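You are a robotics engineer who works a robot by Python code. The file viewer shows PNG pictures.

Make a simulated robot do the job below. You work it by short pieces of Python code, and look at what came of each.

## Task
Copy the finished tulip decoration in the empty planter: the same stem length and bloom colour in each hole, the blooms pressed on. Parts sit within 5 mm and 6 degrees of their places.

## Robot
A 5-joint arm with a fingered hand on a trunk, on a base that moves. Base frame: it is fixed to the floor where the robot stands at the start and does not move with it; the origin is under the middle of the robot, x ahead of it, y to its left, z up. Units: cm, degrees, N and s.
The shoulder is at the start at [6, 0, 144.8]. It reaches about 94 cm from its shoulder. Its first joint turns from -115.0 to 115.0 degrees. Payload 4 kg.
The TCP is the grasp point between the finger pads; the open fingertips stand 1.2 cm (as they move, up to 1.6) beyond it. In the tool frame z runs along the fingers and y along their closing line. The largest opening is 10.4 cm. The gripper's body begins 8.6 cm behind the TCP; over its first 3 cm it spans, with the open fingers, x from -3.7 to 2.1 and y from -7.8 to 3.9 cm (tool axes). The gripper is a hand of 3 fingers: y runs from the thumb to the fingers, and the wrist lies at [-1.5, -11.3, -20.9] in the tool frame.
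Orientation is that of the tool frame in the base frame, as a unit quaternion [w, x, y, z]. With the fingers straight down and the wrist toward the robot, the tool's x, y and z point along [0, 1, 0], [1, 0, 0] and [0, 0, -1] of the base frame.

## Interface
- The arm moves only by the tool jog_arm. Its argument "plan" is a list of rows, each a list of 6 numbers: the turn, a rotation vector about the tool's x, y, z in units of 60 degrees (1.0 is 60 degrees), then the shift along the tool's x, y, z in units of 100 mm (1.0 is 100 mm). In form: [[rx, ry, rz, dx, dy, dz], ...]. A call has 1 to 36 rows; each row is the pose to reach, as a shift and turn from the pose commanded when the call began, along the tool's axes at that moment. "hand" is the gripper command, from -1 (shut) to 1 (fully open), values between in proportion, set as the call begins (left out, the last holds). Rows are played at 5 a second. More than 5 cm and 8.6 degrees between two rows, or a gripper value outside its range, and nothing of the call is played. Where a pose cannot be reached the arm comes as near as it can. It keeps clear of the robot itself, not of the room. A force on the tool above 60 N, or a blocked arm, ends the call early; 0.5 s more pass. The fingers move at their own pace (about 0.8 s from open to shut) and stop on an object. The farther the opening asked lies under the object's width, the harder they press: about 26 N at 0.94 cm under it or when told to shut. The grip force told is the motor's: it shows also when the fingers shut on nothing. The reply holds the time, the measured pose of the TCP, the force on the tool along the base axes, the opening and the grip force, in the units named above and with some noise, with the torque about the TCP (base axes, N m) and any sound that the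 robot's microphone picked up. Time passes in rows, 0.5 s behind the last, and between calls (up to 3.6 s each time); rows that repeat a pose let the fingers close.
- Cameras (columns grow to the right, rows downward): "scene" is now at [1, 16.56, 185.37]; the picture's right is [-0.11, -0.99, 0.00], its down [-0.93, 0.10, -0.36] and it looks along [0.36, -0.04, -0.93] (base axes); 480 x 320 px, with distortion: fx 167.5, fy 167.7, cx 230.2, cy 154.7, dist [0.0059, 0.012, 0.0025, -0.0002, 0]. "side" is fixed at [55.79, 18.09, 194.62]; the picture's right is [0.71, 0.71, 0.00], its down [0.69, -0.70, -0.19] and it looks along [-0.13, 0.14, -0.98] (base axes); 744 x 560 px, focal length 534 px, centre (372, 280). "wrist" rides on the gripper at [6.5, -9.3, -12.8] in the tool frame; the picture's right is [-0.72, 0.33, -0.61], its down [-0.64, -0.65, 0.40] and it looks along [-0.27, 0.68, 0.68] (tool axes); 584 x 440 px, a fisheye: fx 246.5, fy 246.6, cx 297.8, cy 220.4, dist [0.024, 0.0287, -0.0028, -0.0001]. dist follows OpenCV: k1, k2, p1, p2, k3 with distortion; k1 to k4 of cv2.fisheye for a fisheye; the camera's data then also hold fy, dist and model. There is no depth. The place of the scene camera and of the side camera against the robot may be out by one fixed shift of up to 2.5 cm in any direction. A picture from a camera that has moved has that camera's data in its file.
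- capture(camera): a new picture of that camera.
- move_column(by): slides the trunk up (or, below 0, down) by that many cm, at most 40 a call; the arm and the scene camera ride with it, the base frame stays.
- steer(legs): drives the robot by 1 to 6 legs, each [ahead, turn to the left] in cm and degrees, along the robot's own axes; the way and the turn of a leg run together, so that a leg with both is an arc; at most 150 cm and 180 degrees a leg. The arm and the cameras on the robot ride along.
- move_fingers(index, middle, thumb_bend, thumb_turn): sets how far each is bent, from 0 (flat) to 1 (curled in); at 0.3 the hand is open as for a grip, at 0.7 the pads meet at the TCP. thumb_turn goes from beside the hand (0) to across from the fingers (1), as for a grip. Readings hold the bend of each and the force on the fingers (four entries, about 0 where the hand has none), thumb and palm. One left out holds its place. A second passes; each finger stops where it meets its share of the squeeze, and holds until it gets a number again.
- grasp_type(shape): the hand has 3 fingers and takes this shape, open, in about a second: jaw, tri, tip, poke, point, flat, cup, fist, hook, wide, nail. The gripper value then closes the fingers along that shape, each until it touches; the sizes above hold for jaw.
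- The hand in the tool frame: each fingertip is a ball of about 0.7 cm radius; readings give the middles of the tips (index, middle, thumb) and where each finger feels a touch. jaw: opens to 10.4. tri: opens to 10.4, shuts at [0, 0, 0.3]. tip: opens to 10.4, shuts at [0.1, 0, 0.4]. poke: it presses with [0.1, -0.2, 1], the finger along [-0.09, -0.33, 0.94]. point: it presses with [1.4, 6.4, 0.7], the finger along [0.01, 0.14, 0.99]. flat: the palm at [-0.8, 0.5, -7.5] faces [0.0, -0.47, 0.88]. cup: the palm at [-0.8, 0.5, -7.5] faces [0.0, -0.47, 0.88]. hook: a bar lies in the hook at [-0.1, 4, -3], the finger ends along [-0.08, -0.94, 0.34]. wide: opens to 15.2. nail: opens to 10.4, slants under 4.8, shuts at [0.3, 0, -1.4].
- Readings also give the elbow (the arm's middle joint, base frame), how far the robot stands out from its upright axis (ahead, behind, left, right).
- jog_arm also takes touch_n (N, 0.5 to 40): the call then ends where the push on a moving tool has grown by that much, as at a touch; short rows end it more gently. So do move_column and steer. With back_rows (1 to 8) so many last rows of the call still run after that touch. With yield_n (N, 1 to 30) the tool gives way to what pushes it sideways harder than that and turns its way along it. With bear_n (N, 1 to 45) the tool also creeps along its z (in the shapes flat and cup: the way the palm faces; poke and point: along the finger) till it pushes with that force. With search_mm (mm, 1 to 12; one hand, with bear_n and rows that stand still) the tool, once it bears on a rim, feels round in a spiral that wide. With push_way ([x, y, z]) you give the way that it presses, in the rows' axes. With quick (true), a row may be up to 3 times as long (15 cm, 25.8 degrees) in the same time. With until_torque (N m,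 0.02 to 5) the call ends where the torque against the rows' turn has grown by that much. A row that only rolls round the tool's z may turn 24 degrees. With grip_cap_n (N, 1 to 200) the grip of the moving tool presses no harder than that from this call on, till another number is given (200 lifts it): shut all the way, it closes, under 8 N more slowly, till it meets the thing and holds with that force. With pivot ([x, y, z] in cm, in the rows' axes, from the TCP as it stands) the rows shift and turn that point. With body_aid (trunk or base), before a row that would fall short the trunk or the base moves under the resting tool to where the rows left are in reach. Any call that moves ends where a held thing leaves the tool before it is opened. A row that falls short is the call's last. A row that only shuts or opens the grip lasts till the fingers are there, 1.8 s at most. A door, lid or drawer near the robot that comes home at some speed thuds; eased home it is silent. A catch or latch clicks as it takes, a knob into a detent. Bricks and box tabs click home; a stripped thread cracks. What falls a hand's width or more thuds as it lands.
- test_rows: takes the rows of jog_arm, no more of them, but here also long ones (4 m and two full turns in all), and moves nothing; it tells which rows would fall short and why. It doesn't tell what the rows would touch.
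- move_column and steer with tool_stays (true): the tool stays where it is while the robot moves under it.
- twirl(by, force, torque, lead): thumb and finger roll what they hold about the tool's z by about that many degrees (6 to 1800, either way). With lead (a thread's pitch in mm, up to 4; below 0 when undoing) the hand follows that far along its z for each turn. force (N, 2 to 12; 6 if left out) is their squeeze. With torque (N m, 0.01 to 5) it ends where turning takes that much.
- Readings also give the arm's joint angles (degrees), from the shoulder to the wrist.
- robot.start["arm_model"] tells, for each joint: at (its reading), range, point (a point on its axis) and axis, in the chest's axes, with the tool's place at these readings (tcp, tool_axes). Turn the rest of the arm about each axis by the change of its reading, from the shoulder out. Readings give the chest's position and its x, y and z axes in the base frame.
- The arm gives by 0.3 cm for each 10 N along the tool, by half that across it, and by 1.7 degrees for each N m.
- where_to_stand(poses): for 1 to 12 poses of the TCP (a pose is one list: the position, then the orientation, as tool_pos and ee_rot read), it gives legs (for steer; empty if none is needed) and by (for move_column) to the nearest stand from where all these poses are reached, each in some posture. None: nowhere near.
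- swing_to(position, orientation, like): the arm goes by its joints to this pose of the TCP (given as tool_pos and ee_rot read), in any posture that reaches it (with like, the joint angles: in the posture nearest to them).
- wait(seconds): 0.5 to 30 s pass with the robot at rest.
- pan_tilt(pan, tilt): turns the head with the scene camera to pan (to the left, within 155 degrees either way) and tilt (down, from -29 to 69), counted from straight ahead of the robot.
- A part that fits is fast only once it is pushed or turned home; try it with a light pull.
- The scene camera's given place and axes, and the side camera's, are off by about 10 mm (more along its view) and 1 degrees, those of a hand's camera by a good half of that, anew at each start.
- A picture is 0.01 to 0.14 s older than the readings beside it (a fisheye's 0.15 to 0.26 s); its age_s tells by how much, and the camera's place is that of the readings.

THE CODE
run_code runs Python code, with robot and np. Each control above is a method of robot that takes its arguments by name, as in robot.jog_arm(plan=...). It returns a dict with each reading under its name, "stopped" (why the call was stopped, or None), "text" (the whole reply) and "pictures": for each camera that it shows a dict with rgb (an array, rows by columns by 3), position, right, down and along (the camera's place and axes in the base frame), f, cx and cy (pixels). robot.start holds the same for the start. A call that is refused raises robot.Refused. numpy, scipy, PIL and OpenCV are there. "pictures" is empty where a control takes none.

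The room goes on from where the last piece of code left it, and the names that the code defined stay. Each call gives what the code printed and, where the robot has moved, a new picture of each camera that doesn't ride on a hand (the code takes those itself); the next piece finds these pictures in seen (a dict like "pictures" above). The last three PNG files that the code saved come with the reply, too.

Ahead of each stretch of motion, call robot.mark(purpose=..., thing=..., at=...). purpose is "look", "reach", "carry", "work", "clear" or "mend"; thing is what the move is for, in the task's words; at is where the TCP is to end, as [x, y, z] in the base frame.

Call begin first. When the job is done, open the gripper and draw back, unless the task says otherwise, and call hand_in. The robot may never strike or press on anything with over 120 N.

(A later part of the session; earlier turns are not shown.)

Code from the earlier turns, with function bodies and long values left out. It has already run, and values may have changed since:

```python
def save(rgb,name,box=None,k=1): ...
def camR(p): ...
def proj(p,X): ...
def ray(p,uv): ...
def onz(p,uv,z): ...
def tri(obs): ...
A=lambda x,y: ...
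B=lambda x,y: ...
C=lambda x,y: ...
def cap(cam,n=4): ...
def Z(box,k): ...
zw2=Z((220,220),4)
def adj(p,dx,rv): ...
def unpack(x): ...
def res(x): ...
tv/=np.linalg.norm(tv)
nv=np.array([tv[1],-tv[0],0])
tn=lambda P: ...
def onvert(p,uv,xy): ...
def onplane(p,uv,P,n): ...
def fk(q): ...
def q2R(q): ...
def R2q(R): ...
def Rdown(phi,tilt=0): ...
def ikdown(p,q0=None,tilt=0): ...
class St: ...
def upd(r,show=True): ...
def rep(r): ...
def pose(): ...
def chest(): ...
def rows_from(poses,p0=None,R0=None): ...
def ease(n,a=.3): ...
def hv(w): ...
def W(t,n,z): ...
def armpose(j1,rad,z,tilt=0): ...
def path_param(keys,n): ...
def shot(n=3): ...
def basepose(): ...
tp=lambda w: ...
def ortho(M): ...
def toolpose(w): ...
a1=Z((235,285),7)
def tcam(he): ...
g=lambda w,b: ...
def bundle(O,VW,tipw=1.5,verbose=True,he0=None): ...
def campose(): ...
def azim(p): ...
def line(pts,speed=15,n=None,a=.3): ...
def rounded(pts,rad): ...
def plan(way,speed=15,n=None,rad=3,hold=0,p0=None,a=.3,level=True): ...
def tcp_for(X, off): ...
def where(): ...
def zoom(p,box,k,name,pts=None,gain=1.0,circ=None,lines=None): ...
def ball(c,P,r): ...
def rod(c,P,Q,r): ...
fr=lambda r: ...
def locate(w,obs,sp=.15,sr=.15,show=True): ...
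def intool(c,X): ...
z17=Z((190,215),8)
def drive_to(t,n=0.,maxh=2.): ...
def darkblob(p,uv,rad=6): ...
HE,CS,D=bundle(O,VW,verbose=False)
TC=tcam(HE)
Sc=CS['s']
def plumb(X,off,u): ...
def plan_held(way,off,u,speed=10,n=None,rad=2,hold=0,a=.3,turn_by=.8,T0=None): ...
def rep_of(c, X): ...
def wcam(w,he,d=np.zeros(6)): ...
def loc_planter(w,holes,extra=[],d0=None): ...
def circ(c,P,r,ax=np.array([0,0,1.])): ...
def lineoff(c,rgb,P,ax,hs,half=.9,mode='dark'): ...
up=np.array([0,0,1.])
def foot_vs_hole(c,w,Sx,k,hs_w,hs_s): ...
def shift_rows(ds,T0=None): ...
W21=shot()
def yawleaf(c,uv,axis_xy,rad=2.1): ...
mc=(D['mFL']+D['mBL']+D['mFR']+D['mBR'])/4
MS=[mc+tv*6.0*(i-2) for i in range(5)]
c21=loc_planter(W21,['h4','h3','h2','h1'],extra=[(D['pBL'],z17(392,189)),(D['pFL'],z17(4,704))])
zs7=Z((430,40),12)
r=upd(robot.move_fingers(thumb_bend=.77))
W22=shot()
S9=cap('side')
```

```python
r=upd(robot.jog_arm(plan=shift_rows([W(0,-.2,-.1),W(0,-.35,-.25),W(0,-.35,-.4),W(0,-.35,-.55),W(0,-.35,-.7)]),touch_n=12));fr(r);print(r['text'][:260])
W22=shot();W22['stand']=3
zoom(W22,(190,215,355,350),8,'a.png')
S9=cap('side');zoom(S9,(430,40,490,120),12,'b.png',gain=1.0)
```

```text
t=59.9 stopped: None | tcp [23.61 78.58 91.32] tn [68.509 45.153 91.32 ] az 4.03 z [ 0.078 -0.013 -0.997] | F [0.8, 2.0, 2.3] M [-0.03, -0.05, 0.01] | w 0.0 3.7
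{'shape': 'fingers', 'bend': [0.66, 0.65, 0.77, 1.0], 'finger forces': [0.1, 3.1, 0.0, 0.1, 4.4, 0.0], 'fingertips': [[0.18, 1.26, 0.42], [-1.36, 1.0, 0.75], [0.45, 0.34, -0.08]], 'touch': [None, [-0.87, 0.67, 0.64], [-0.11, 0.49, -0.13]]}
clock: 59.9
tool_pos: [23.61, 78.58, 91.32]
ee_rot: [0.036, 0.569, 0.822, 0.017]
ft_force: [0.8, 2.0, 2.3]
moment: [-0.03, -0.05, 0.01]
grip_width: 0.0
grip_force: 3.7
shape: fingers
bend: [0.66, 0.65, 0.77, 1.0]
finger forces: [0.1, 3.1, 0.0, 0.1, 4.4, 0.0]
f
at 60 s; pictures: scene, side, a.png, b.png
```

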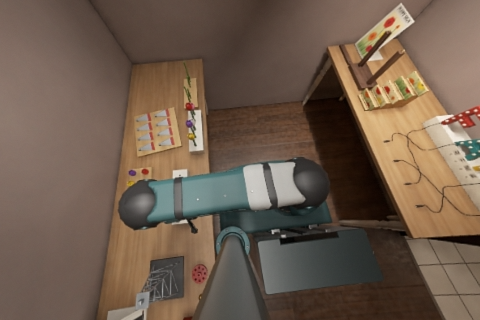

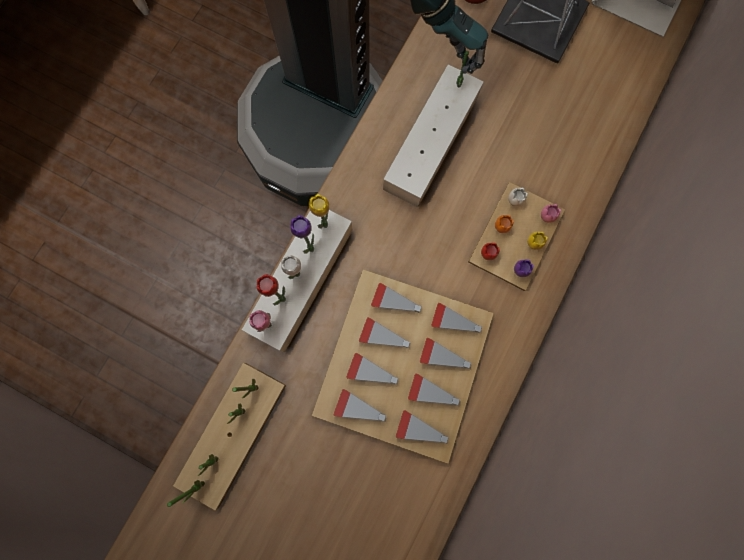

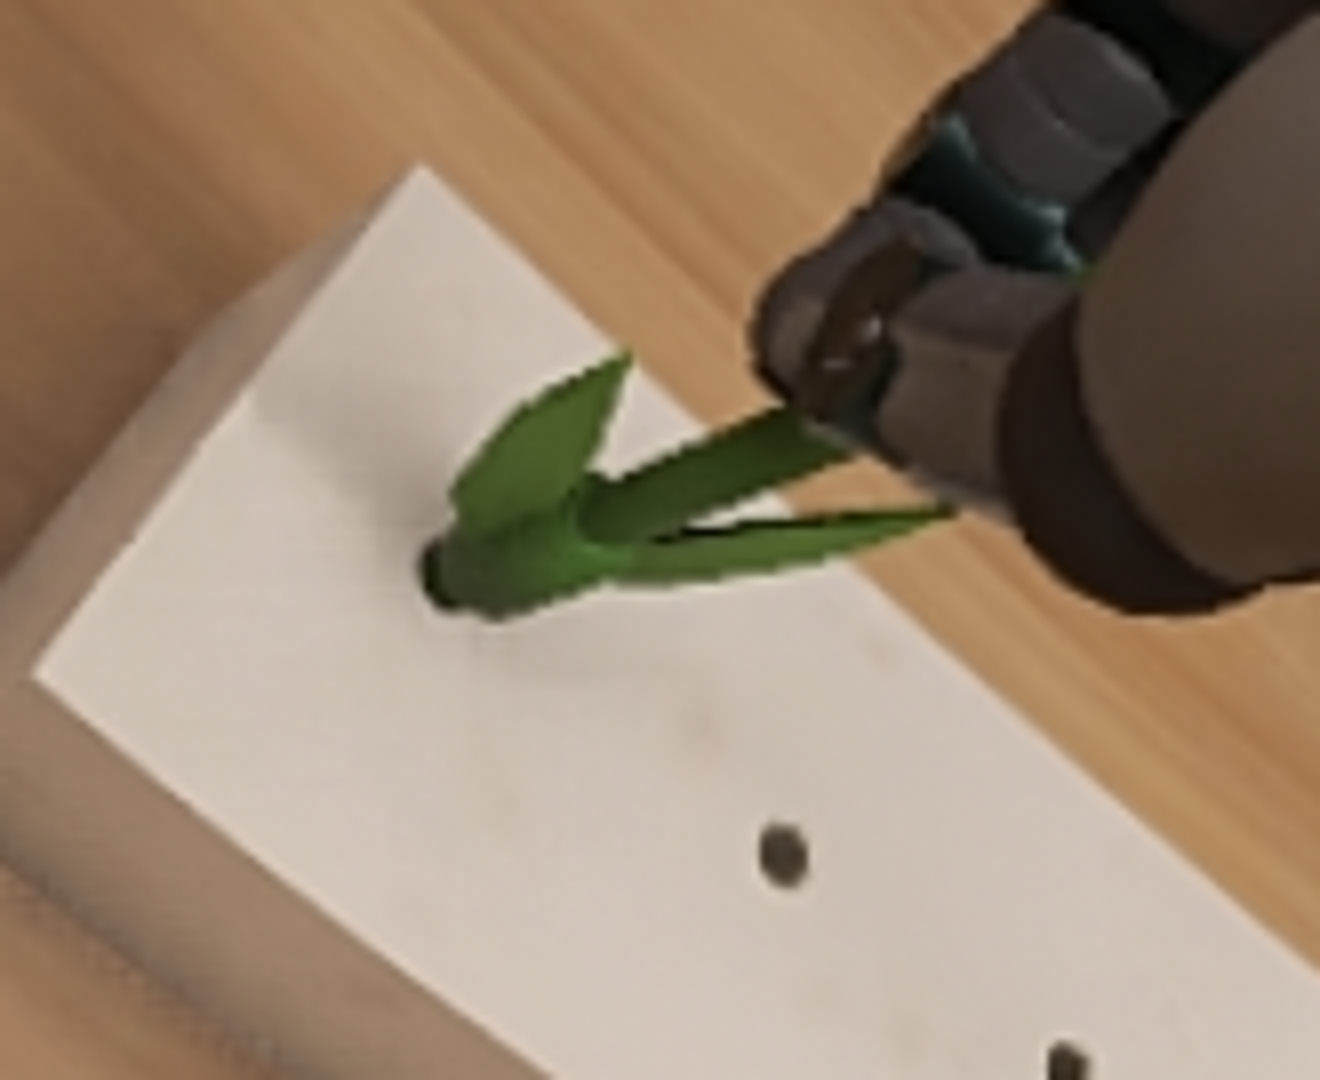

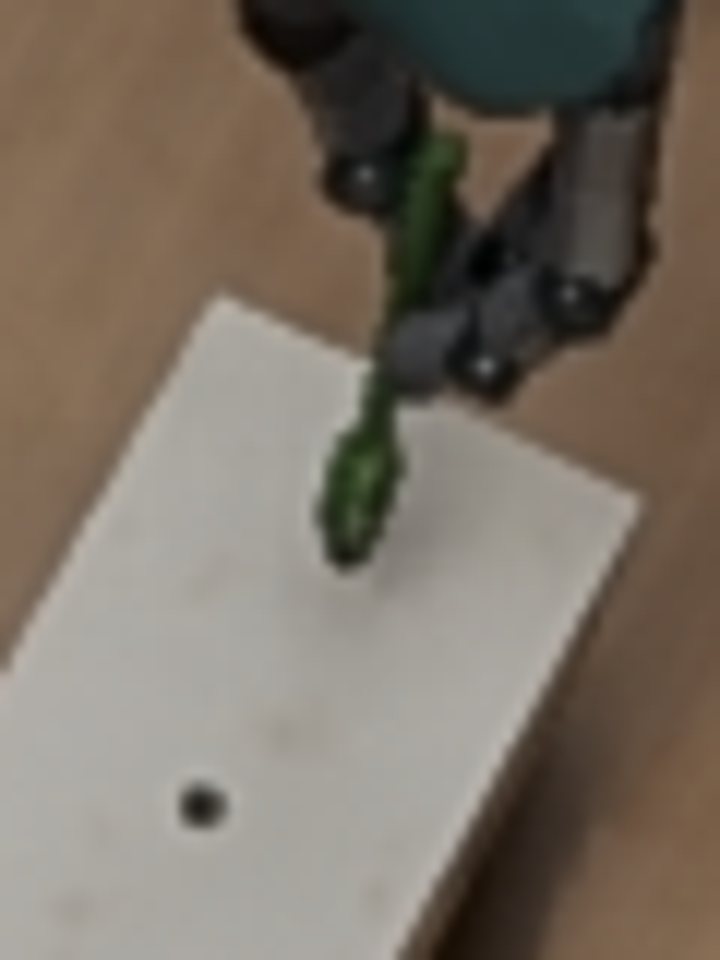

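```python
robot.mark(purpose='clear',thing='medium stem',at=[float(v) for v in W(68.5,45.6,101)])
r=upd(robot.move_fingers(thumb_bend=.60,thumb_turn=1.0));fr(r)
p,R=campose()
r=upd(robot.jog_arm(plan=plan([p+W(0,.7,1.0),p+W(0,.7,6),W(68.3,45.4,100)],speed=10,rad=1),grip_cap_n=8));fr(r)
W23=shot();W23['stand']=3
zoom(W23,(150,190,380,390),6,'a.png')
S10=cap('side');zoom(S10,(430,20,500,120),10,'b.png',gain=1.0)
```

```text
t=61.0 stopped: None | tcp [23.45 78.6  91.07] tn [68.574 45.006 91.07 ] az 4.02 z [ 0.075 -0.011 -0.997] | F [1.6, 1.0, 1.5] M [-0.01, -0.01, -0.01] | w 1.95 1.2
{'mean force': [1.39, 1.05, 1.07], 'shape': 'fingers', 'bend': [0.66, 0.64, 0.6, 1.0], 'finger forces': [1.1, 1.2, 0.0, 0.1, 0.0, 0.0], 'fingertips': [[0.18, 1.26, 0.42], [-1.32, 1.09, 0.71], [0.19, -2.26, 0.42]], 'touch': [[-0.27, 0.82, 0.42], [-0.94, 0.67, 0.71], None]}
t=62.6 stopped: None | tcp [ 23.68  78.38 100.03] tn [ 68.297  45.163 100.03 ] az 1.15 z [ 0.002 -0.004 -1.   ] | F [-0.7, -0.5, -0.2] M [-0.03, 0.0, 0.03] | w 1.8 0.0
{'shape': 'fingers', 'bend': [0.67, 0.65, 0.61, 1.0], 'finger forces': [0.1, 0.1, 0.1, 0.0, 0.1, 0.0], 'fingertips': [[0.1, 1.12, 0.39], [-1.35, 0.96, 0.75], [0.11, -2.19, 0.42]]}
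at 63 s; pictures: scene, side, a.png, b.png
```

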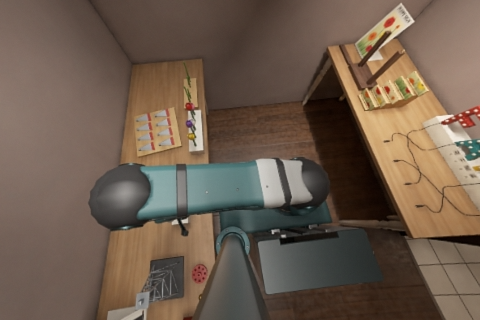

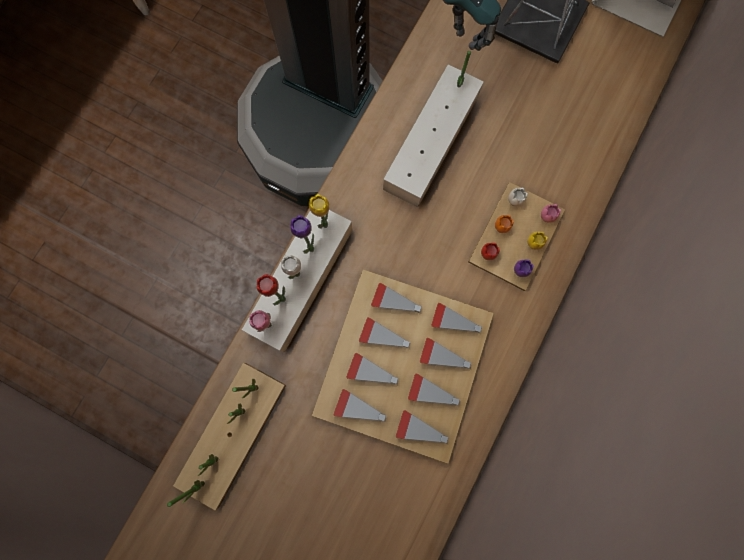

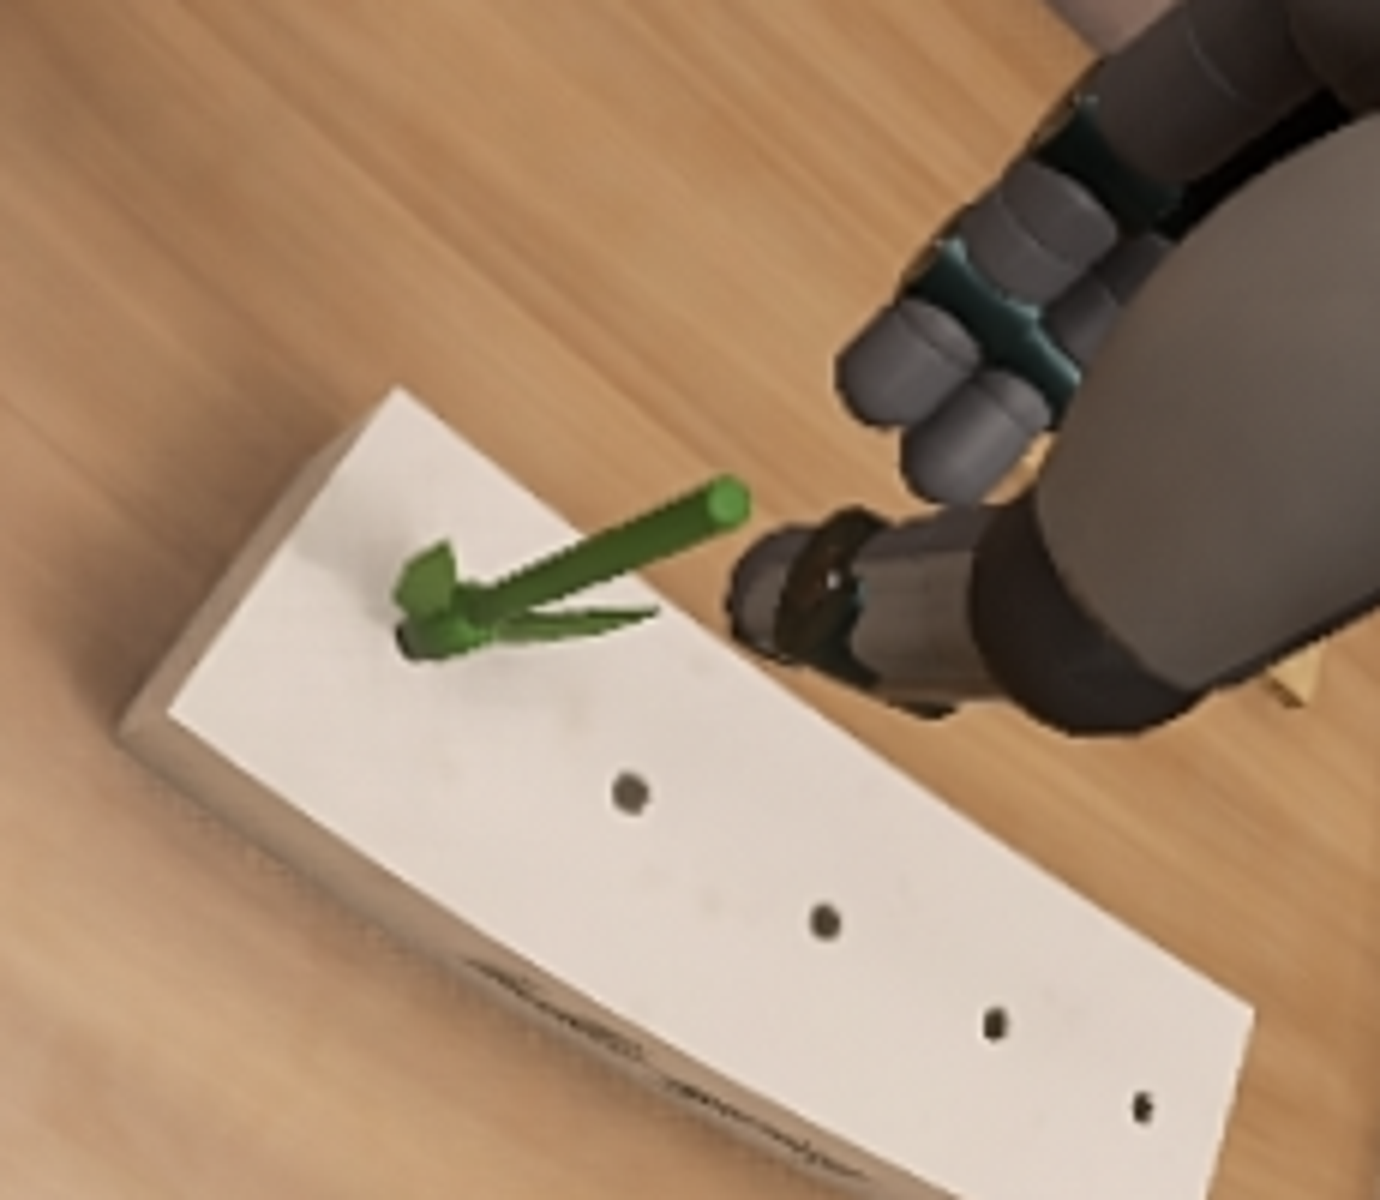

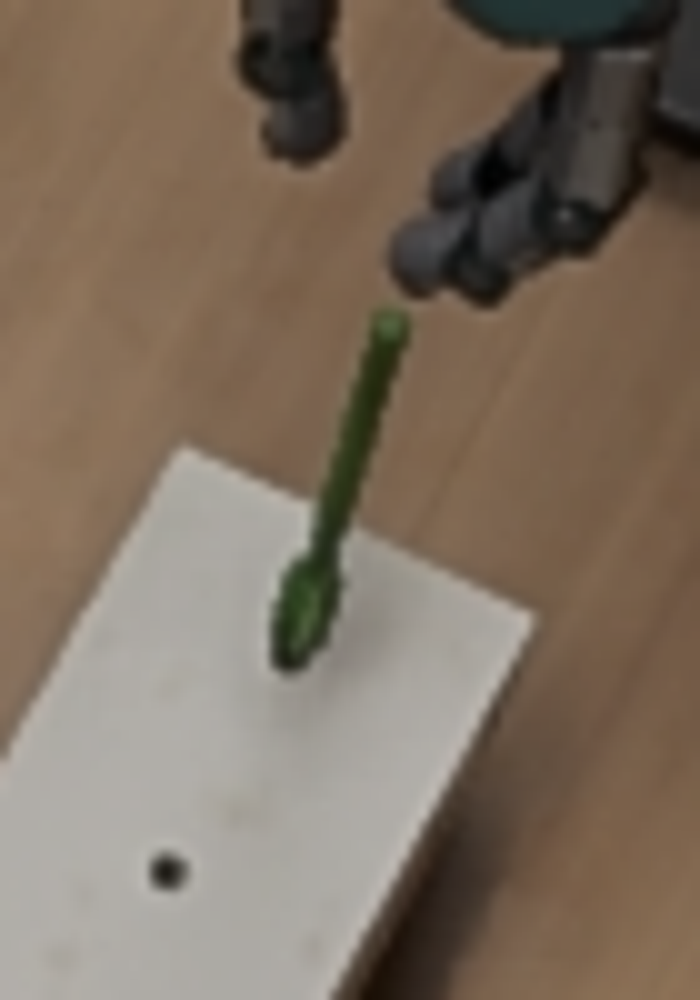

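```python
z23=Z((150,190),6);zs10=Z((430,20),10)
c23=loc_planter(W23,['h4','h3','h2','h1'],extra=[(D['pBL'],z23(398,385)),(D['pFL'],z23(166,712)),(D['pBR'],z23(1255,1012))])
T,e=tri([(c23,z23(728,500)),(Sc,zs10(390,326))]);print('top',tn(T),tn(T-D['h5']),e)
print(yawleaf(c23,z23(447,541),D['h5']),yawleaf(c23,z23(661,608),D['h5']))
```

```text
shift [-0.047 -0.094 -0.314] rot [0.216 0.044 0.176] res [[-0.2, 0.2], [-0.0, 0.1], [0.1, 0.1], [-0.2, 0.2], [0.3, -0.1], [-0.0, -0.0], [-0.0, -0.6]]
top [67.99  45.722 95.351] [-0.03   0.108 12.423] [np.float64(0.025780780598876285), np.float64(0.02578078059888652)]
[(-18.1, 89.8), (68.1, 83.84)] [(-83.9, 95.66), (157.4, 89.9)]
at 63 s; pictures: none, as the robot has not moved
```

```python
robot.mark(purpose='reach',thing='long stem',at=[float(v) for v in W(-10.9,38.3,93.5)])
r=upd(robot.move_fingers(middle=.70));fr(r)
r=drive_to(-6.4);fr(r)
where()
W24=shot();W24['stand']=4
zoom(W24,(130,220,380,420),5,'a.png')
```

```text
t=63.6 stopped: None | tcp [23.67 78.38 99.99] tn [68.3   45.153 99.99 ] az 1.15 z [ 0.002 -0.004 -1.   ] | F [0.5, -0.6, 0.0] M [0.01, 0.0, -0.01] | w 1.71 0.1
{'mean force': [-0.01, 0.01, 0.14], 'shape': 'fingers', 'bend': [0.68, 0.69, 0.61, 1.0], 'finger forces': [0.0, 0.1, 0.0, 0.1, 0.1, 0.0], 'fingertips': [[0.09, 1.05, 0.3], [-1.07, 0.82, 0.35], [0.11, -2.19, 0.42]]}
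t=67.7 stopped: None | tcp [46.89  2.38 99.95] tn [-11.167  45.603  99.95 ] az 0.83 z [ 0.    -0.003 -1.   ] | F [0.5, -0.1, 0.0] M [0.02, 0.0, 0.02] | w 1.77 0.0
leg 78.56056434552107 -0.33718988142810435 base [-7.32  0.02  0.13] [2.12, -6.79, -73.4]
{'shape': 'fingers', 'bend': [0.67, 0.69, 0.61, 1.0], 'finger forces': [0.0, 0.1, 0.0, 0.0, 0.1, 0.0], 'fingertips': [[0.09, 1.14, 0.32], [-1.07, 0.82, 0.35], [0.11, -2.19, 0.42]]}
cam tcp [-11.165  45.58   99.928] az 0.74 (ideal 0.83) tilt t,n [-0.078 -0.066]
at 68 s; pictures: scene, side, a.png
```

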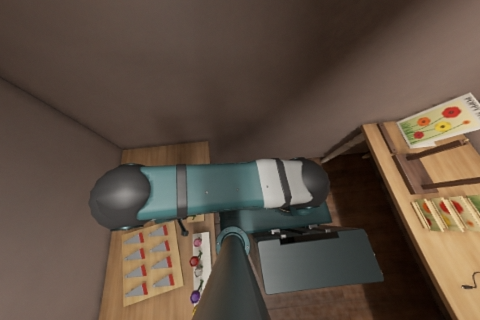

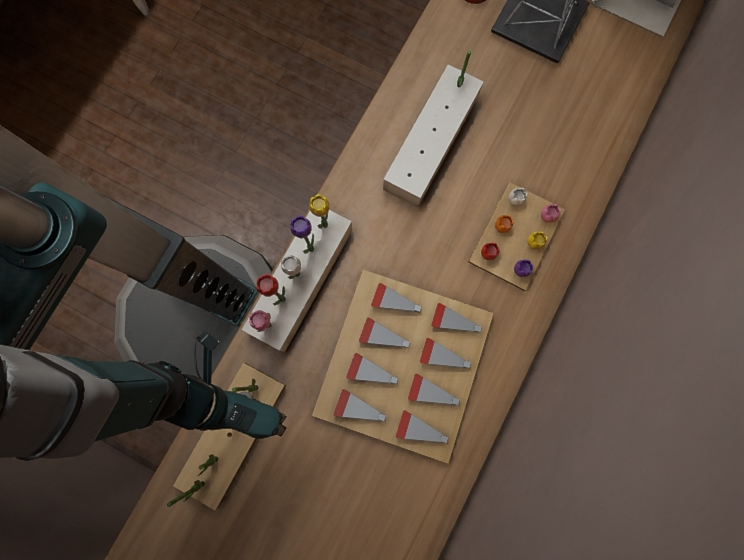

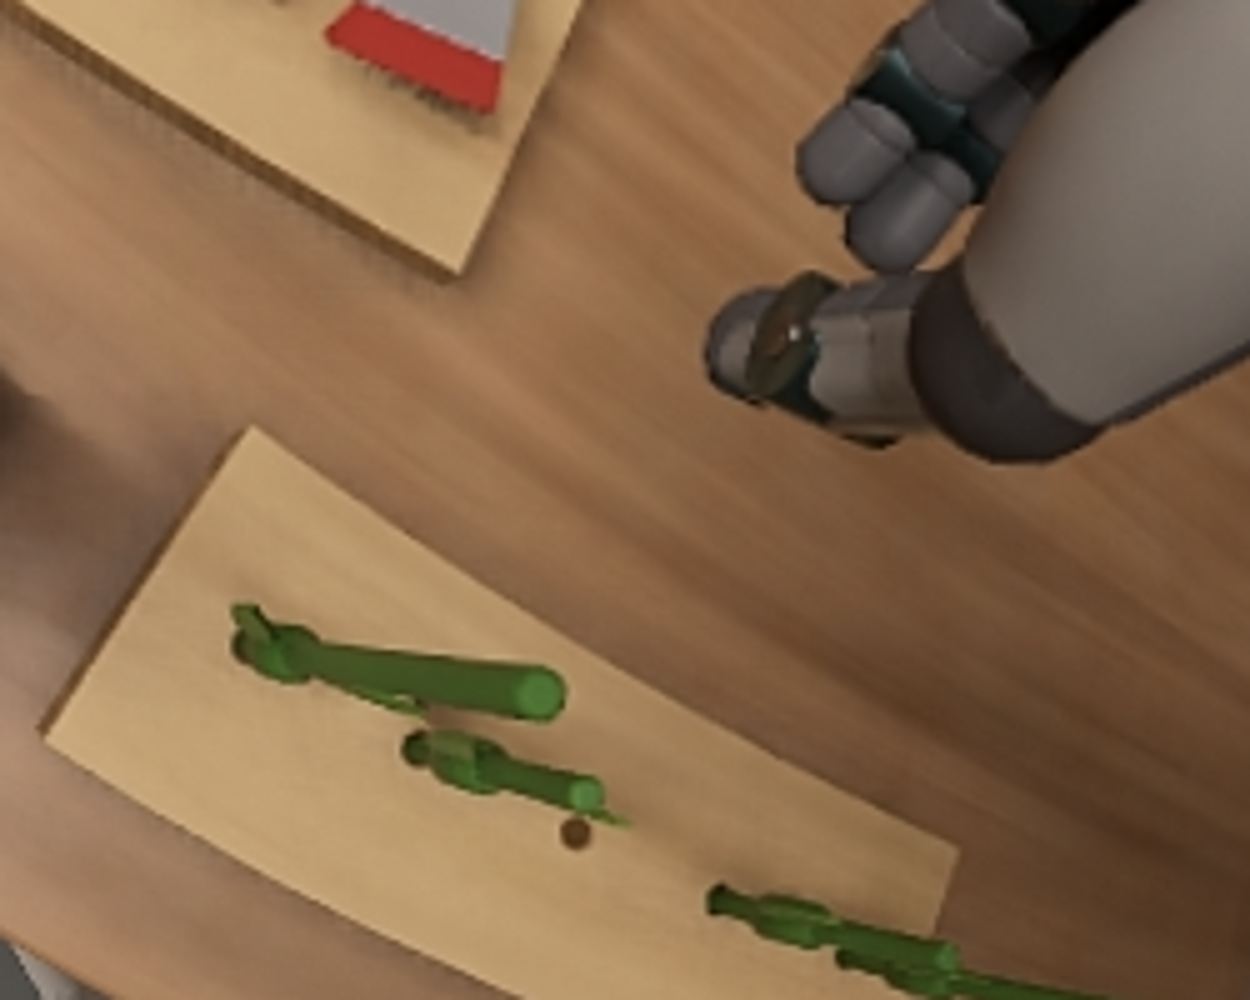

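```python
z24=Z((130,220),5)
c24=locate(W24,[(D['s1'],z24(541,693)),(D['s2'],z24(586,794)),(D['rFL'],z24(46,738)),(D['rBL'],z24(253,425)),(D['rBR'],z24(961,851)),(D['bFR'],z24(460,272))],sp=.25,sr=.2)
GV=np.array([-.27,0.02])
def reach_stem(c,k,depth,speed=13,zclear=2.2):
    X=rep_of(c,D[k]);p,R=campose()
    a=tcp_for(X,[GV[0],-.65,zclear]);b=tcp_for(X,[GV[0],-.65,-depth+.8]);e=tcp_for(X,[GV[0],GV[1]-.08,-depth])
    a[2]=max(a[2],min(p[2],a[2]+1.0)) if k in('s1','s5') else a[2]+3
    print(tn(a),tn(b),tn(e))
    r=upd(robot.jog_arm(plan=plan([a,b,e],speed=speed,rad=[1.6 if k in('s1','s5') else 4,.6],a=.35)));fr(r)
    w=shot();return w
W25=reach_stem(c24,'s1',3.5)
zoom(W25,(205,215,355,325),9,'a.png',gain=1.3,lines=[ball(TC,t,.65) for t in W25['tips']]+rod(TC,[GV[0],GV[1]-.08,-3.5],[GV[0],GV[1]-.08,14.5],.35))
```

```text
shift [0.413 0.197 0.038] rot [-0.015 -0.055  0.106] res [[-0.2, -0.2], [0.2, 0.1], [-0.1, 0.6], [0.1, -0.1], [-0.3, -0.2], [0.4, -0.2]]
[-11.336  38.777  99.928] [-11.336  38.777  94.263] [-11.343  38.187  93.463]
t=70.0 stopped: None | tcp [39.89  0.1  93.36] tn [-11.344  38.243  93.36 ] az 0.83 z [ 0.    -0.003 -1.   ] | F [1.0, -0.1, 0.7] M [-0.03, 0.02, 0.0] | w 1.77 0.0
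{'shape': 'fingers', 'bend': [0.67, 0.69, 0.61, 1.0], 'finger forces': [0.0, 0.1, 0.0, 0.0, 0.0, 0.1], 'fingertips': [[0.09, 1.14, 0.32], [-1.07, 0.82, 0.35], [0.11, -2.19, 0.42]]}
at 70 s; pictures: scene, side, a.png
```

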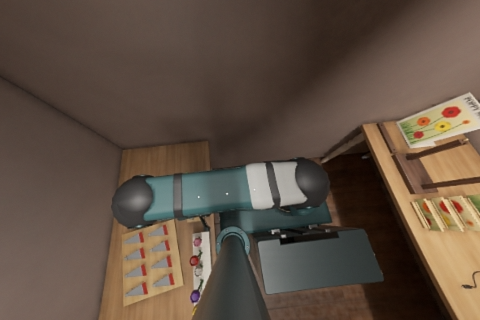

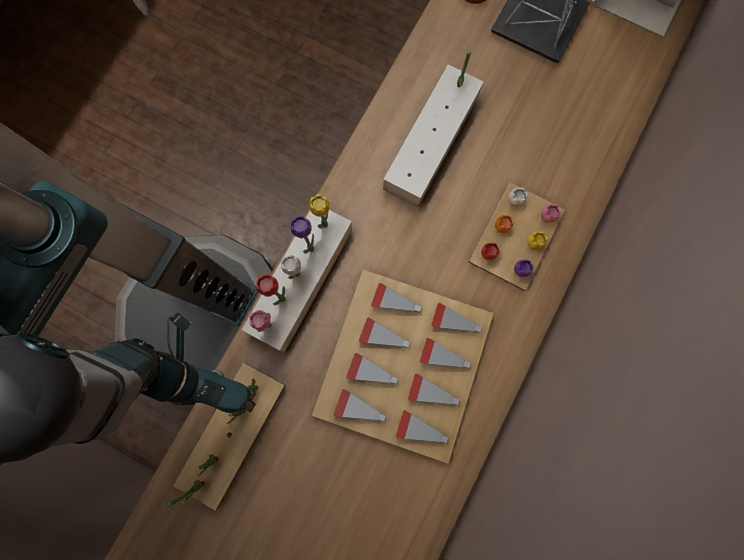

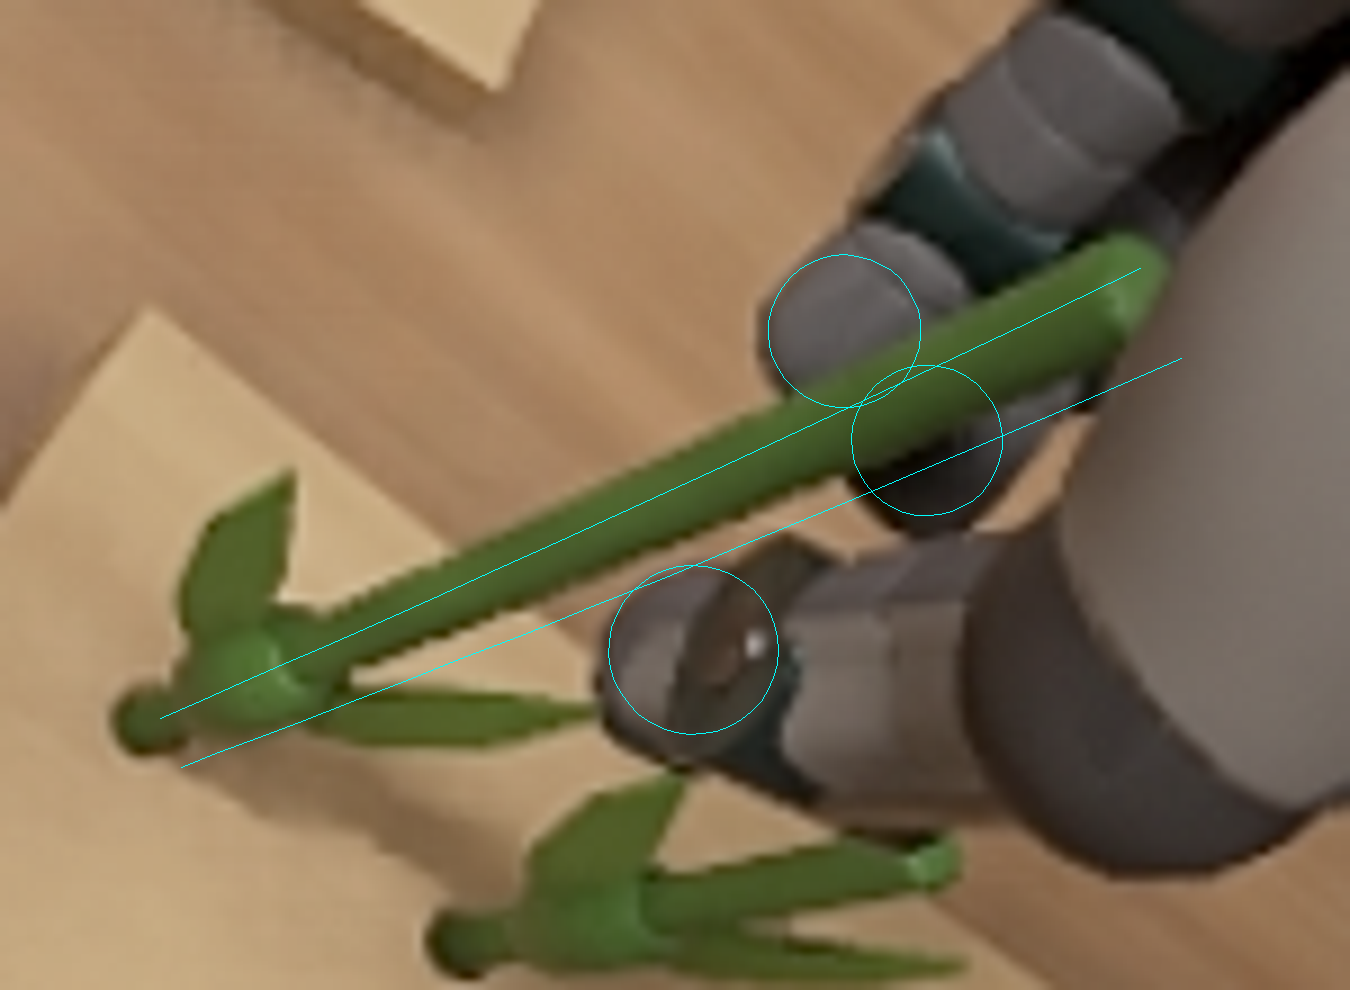

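```python
z25=Z((205,215),9)
c25=locate(W25,[(D['s2'],z25(935,861)),(D['b2'],z25(462,943)),(D['b1'],z25(147,721)),(D['rBL'],z25(152,302)),(D['bFR'],z25(498,93)),(D['s1'],z25(1139,282))],sp=.25,sr=.15)
g=intool(c25,D['s1']+[0,0,-3.85]);print(g)
o_,a_=lineoff(c25,W25['rgb'],D['s1']-up*4,up,np.linspace(-9,-2,6),mode='green');print(o_)
```

```text
shift [-0.142  0.139  0.056] rot [-0.21  -0.134  0.052] res [[-0.5, -0.6], [0.0, 0.5], [0.1, 0.7], [0.1, 0.2], [0.5, -0.8], [0.0, 0.0]]
[ 0.053 -0.041  0.292]
[-0.115  0.007  0.02   0.006 -0.001 -0.004]
at 70 s; pictures: none, as the robot has not moved
```

```python
def nudge(g,want):
    p,R=campose();d=R@np.r_[g[:2]-want,0]
    return upd(robot.jog_arm(plan=shift_rows([d*.6,d],(p,R))))
r=nudge(g,GV+[0,-.04])
r=upd(robot.move_fingers(thumb_bend=.70));fr(r)
```

```text
t=70.7 stopped: None | tcp [39.58  0.3  93.28] tn [-11.063  38.004  93.28 ] az 1.41 z [ 0.002 -0.004 -1.   ] | F [-0.6, 0.6, 0.8] M [0.0, 0.02, -0.02] | w 1.77 0.1
t=71.9 stopped: None | tcp [39.59  0.3  93.28] tn [-11.066  38.013  93.28 ] az 1.41 z [ 0.002 -0.004 -1.   ] | F [0.5, -0.3, -0.3] M [0.03, -0.04, 0.01] | w 0.59 0.3
{'mean force': [0.11, 0.01, -0.19], 'shape': 'fingers', 'bend': [0.67, 0.69, 0.69, 1.0], 'finger forces': [0.0, 0.1, 0.0, 0.1, 0.4, 0.1], 'fingertips': [[0.09, 1.14, 0.32], [-1.07, 0.82, 0.35], [0.06, -1.01, 0.35]], 'touch': [None, None, [-0.13, -0.28, 0.26]]}
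at 72 s; pictures: scene, side
```

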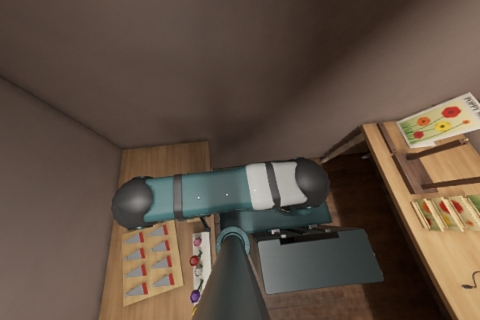

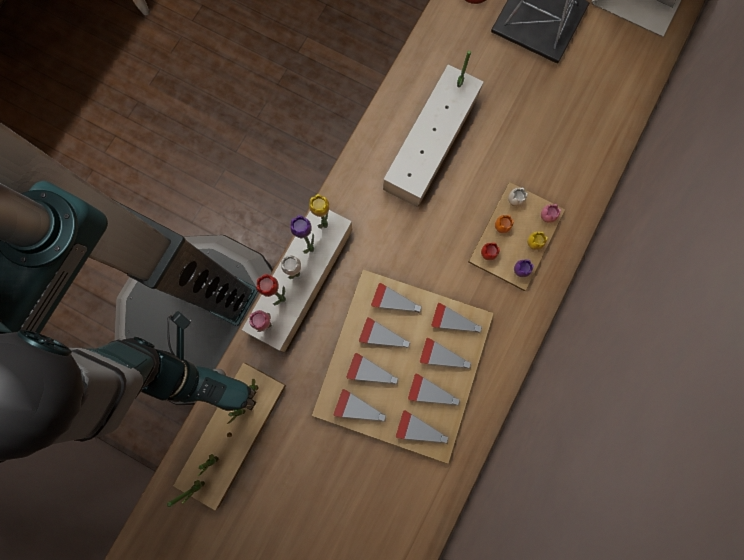

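```python
r=upd(robot.wait(seconds=.6));fr(r)
W26=shot();zoom(W26,(205,215,355,325),9,'a.png',gain=1.3,lines=rod(TC,[-.33,.2,-3.5],[-.33,.2,14.5],.35))
```

```text
t=72.6 stopped: None | tcp [39.59  0.3  93.3 ] tn [-11.066  38.013  93.3  ] az 1.41 z [ 0.002 -0.004 -1.   ] | F [-1.1, 0.6, -0.3] M [-0.02, -0.02, -0.02] | w 0.39 2.3
{'mean force': [0.06, 0.19, 0.08], 'shape': 'fingers', 'bend': [0.66, 0.69, 0.7, 1.0], 'finger forces': [1.7, 1.0, 0.1, 0.0, 1.8, 0.1], 'fingertips': [[0.15, 1.27, 0.37], [-1.07, 0.82, 0.35], [0.01, -0.69, 0.25]], 'touch': [[-0.18, 0.92, 0.37], [-0.54, 0.82, 0.36], [-0.14, 0.02, 0.19]]}
at 73 s; pictures: scene, side, a.png
```

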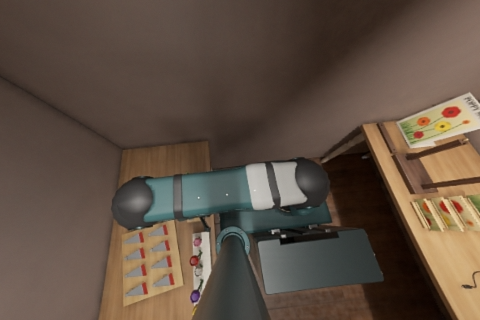

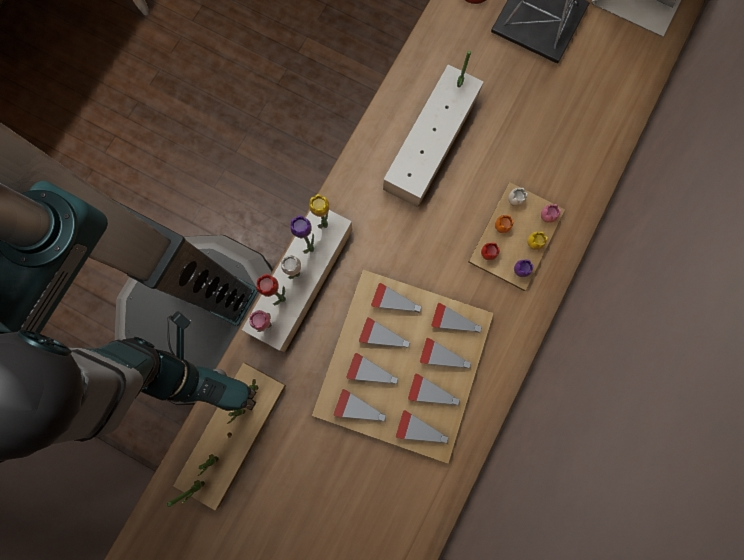

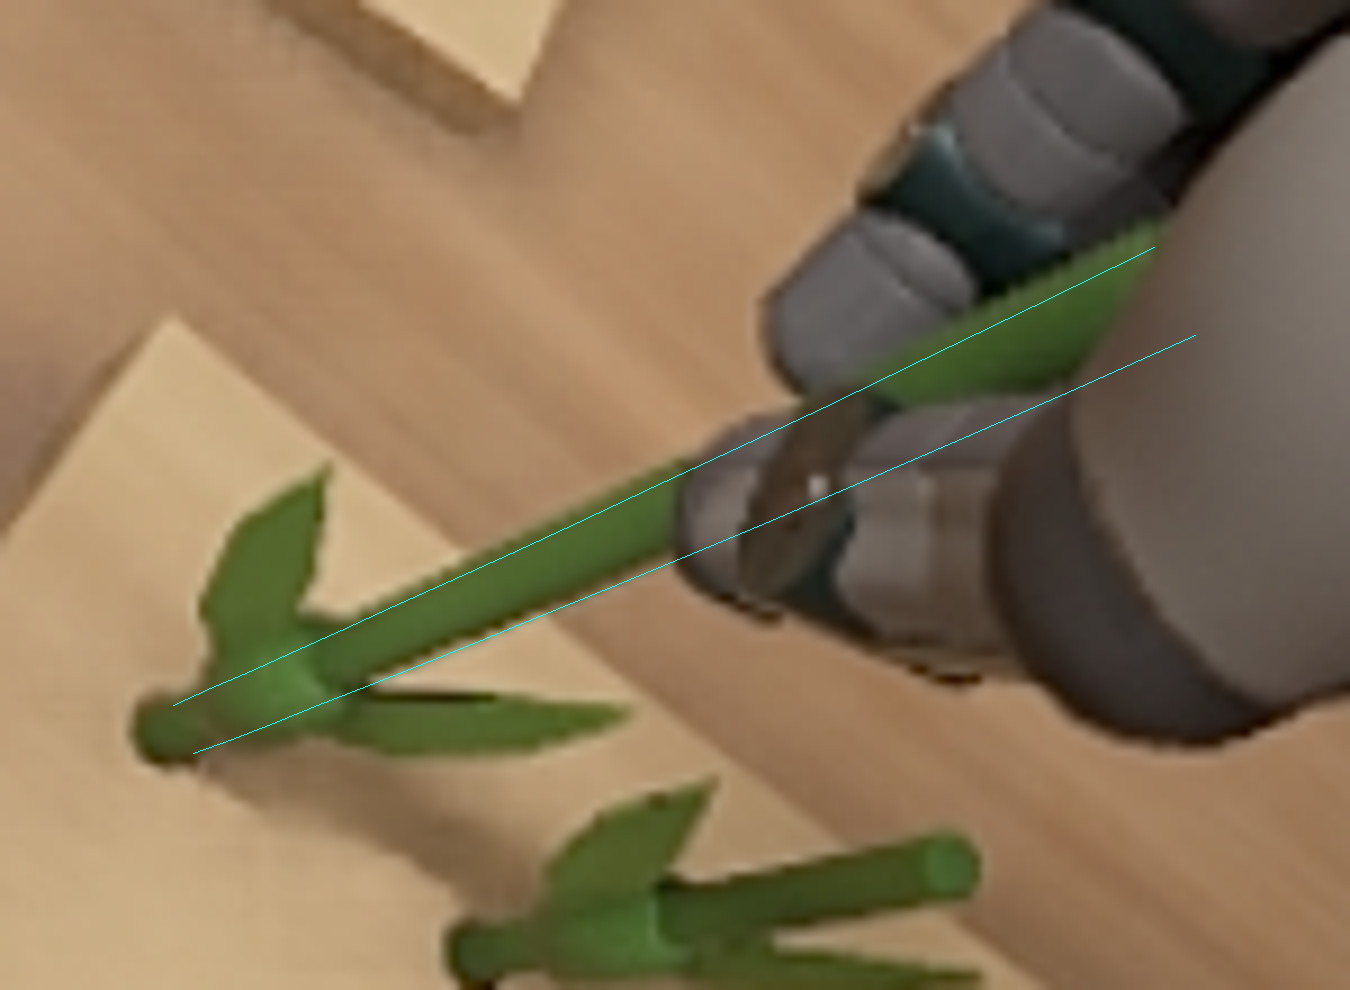

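```python
def held_ok(r): f=r['finger forces'];return min(f[0],f[1],f[4])>.4
def lift_out(z):
    p,R=campose();q=tn(p)
    r=upd(robot.jog_arm(plan=plan([p+W(0,-.2,2.0),p+W(0,-.2,5.5),W(q[0],45.3,z)],speed=12,rad=[1,3],a=.4)));fr(r);return r
robot.mark(purpose='carry',thing='long stem',at=[float(v) for v in W(62.35,45.4,96)])
r=lift_out(104)
if held_ok(r):
    p,R=campose();r=drive_to(basepose()[0]+62.3-tn(p)[0]+.4);fr(r)
    where()
    W27=shot();zoom(W27,(120,190,360,400),6,'a.png')
    S11=cap('side');zoom(S11,(390,20,510,160),8,'b.png')
```

```text
t=75.0 stopped: None | tcp [ 46.37   2.47 104.12] tn [-10.932  45.131 104.12 ] az 0.90 z [-0.001 -0.002 -1.   ] | F [1.2, -0.3, -0.1] M [0.0, 0.02, 0.04] | w 0.44 2.1
{'shape': 'fingers', 'bend': [0.66, 0.69, 0.7, 1.0], 'finger forces': [1.5, 1.0, 0.0, 0.0, 1.4, 0.0], 'fingertips': [[0.15, 1.27, 0.37], [-1.07, 0.82, 0.35], [0.01, -0.69, 0.25]], 'touch': [[-0.22, 0.96, 0.27], [-0.57, 0.72, 0.37], [-0.16, 0.05, 0.28]]}
t=79.1 stopped: None | tcp [ 25.35  72.48 104.17] tn [ 62.166  45.071 104.17 ] az 0.90 z [-0.001 -0.002 -1.   ] | F [-0.2, -0.4, 0.1] M [0.0, 0.0, 0.0] | w 0.44 1.4
leg -73.65245526443672 0.0 base [66.02 -0.05  0.13] [-19.01, 63.18, -73.0]
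{'shape': 'fingers', 'bend': [0.66, 0.69, 0.7, 1.0], 'finger forces': [1.6, 1.0, 0.0, 0.0, 1.6, 0.0], 'fingertips': [[0.15, 1.27, 0.37], [-1.07, 0.82, 0.35], [0.01, -0.69, 0.25]], 'touch': [[-0.17, 0.92, 0.25], [-0.61, 0.73, 0.31], [-0.2, -0.07, 0.28]]}
cam tcp [ 62.141  45.031 104.009] az 0.88 (ideal 0.79) tilt t,n [-0.014 -0.078]
at 79 s; pictures: scene, side, a.png, b.png
```

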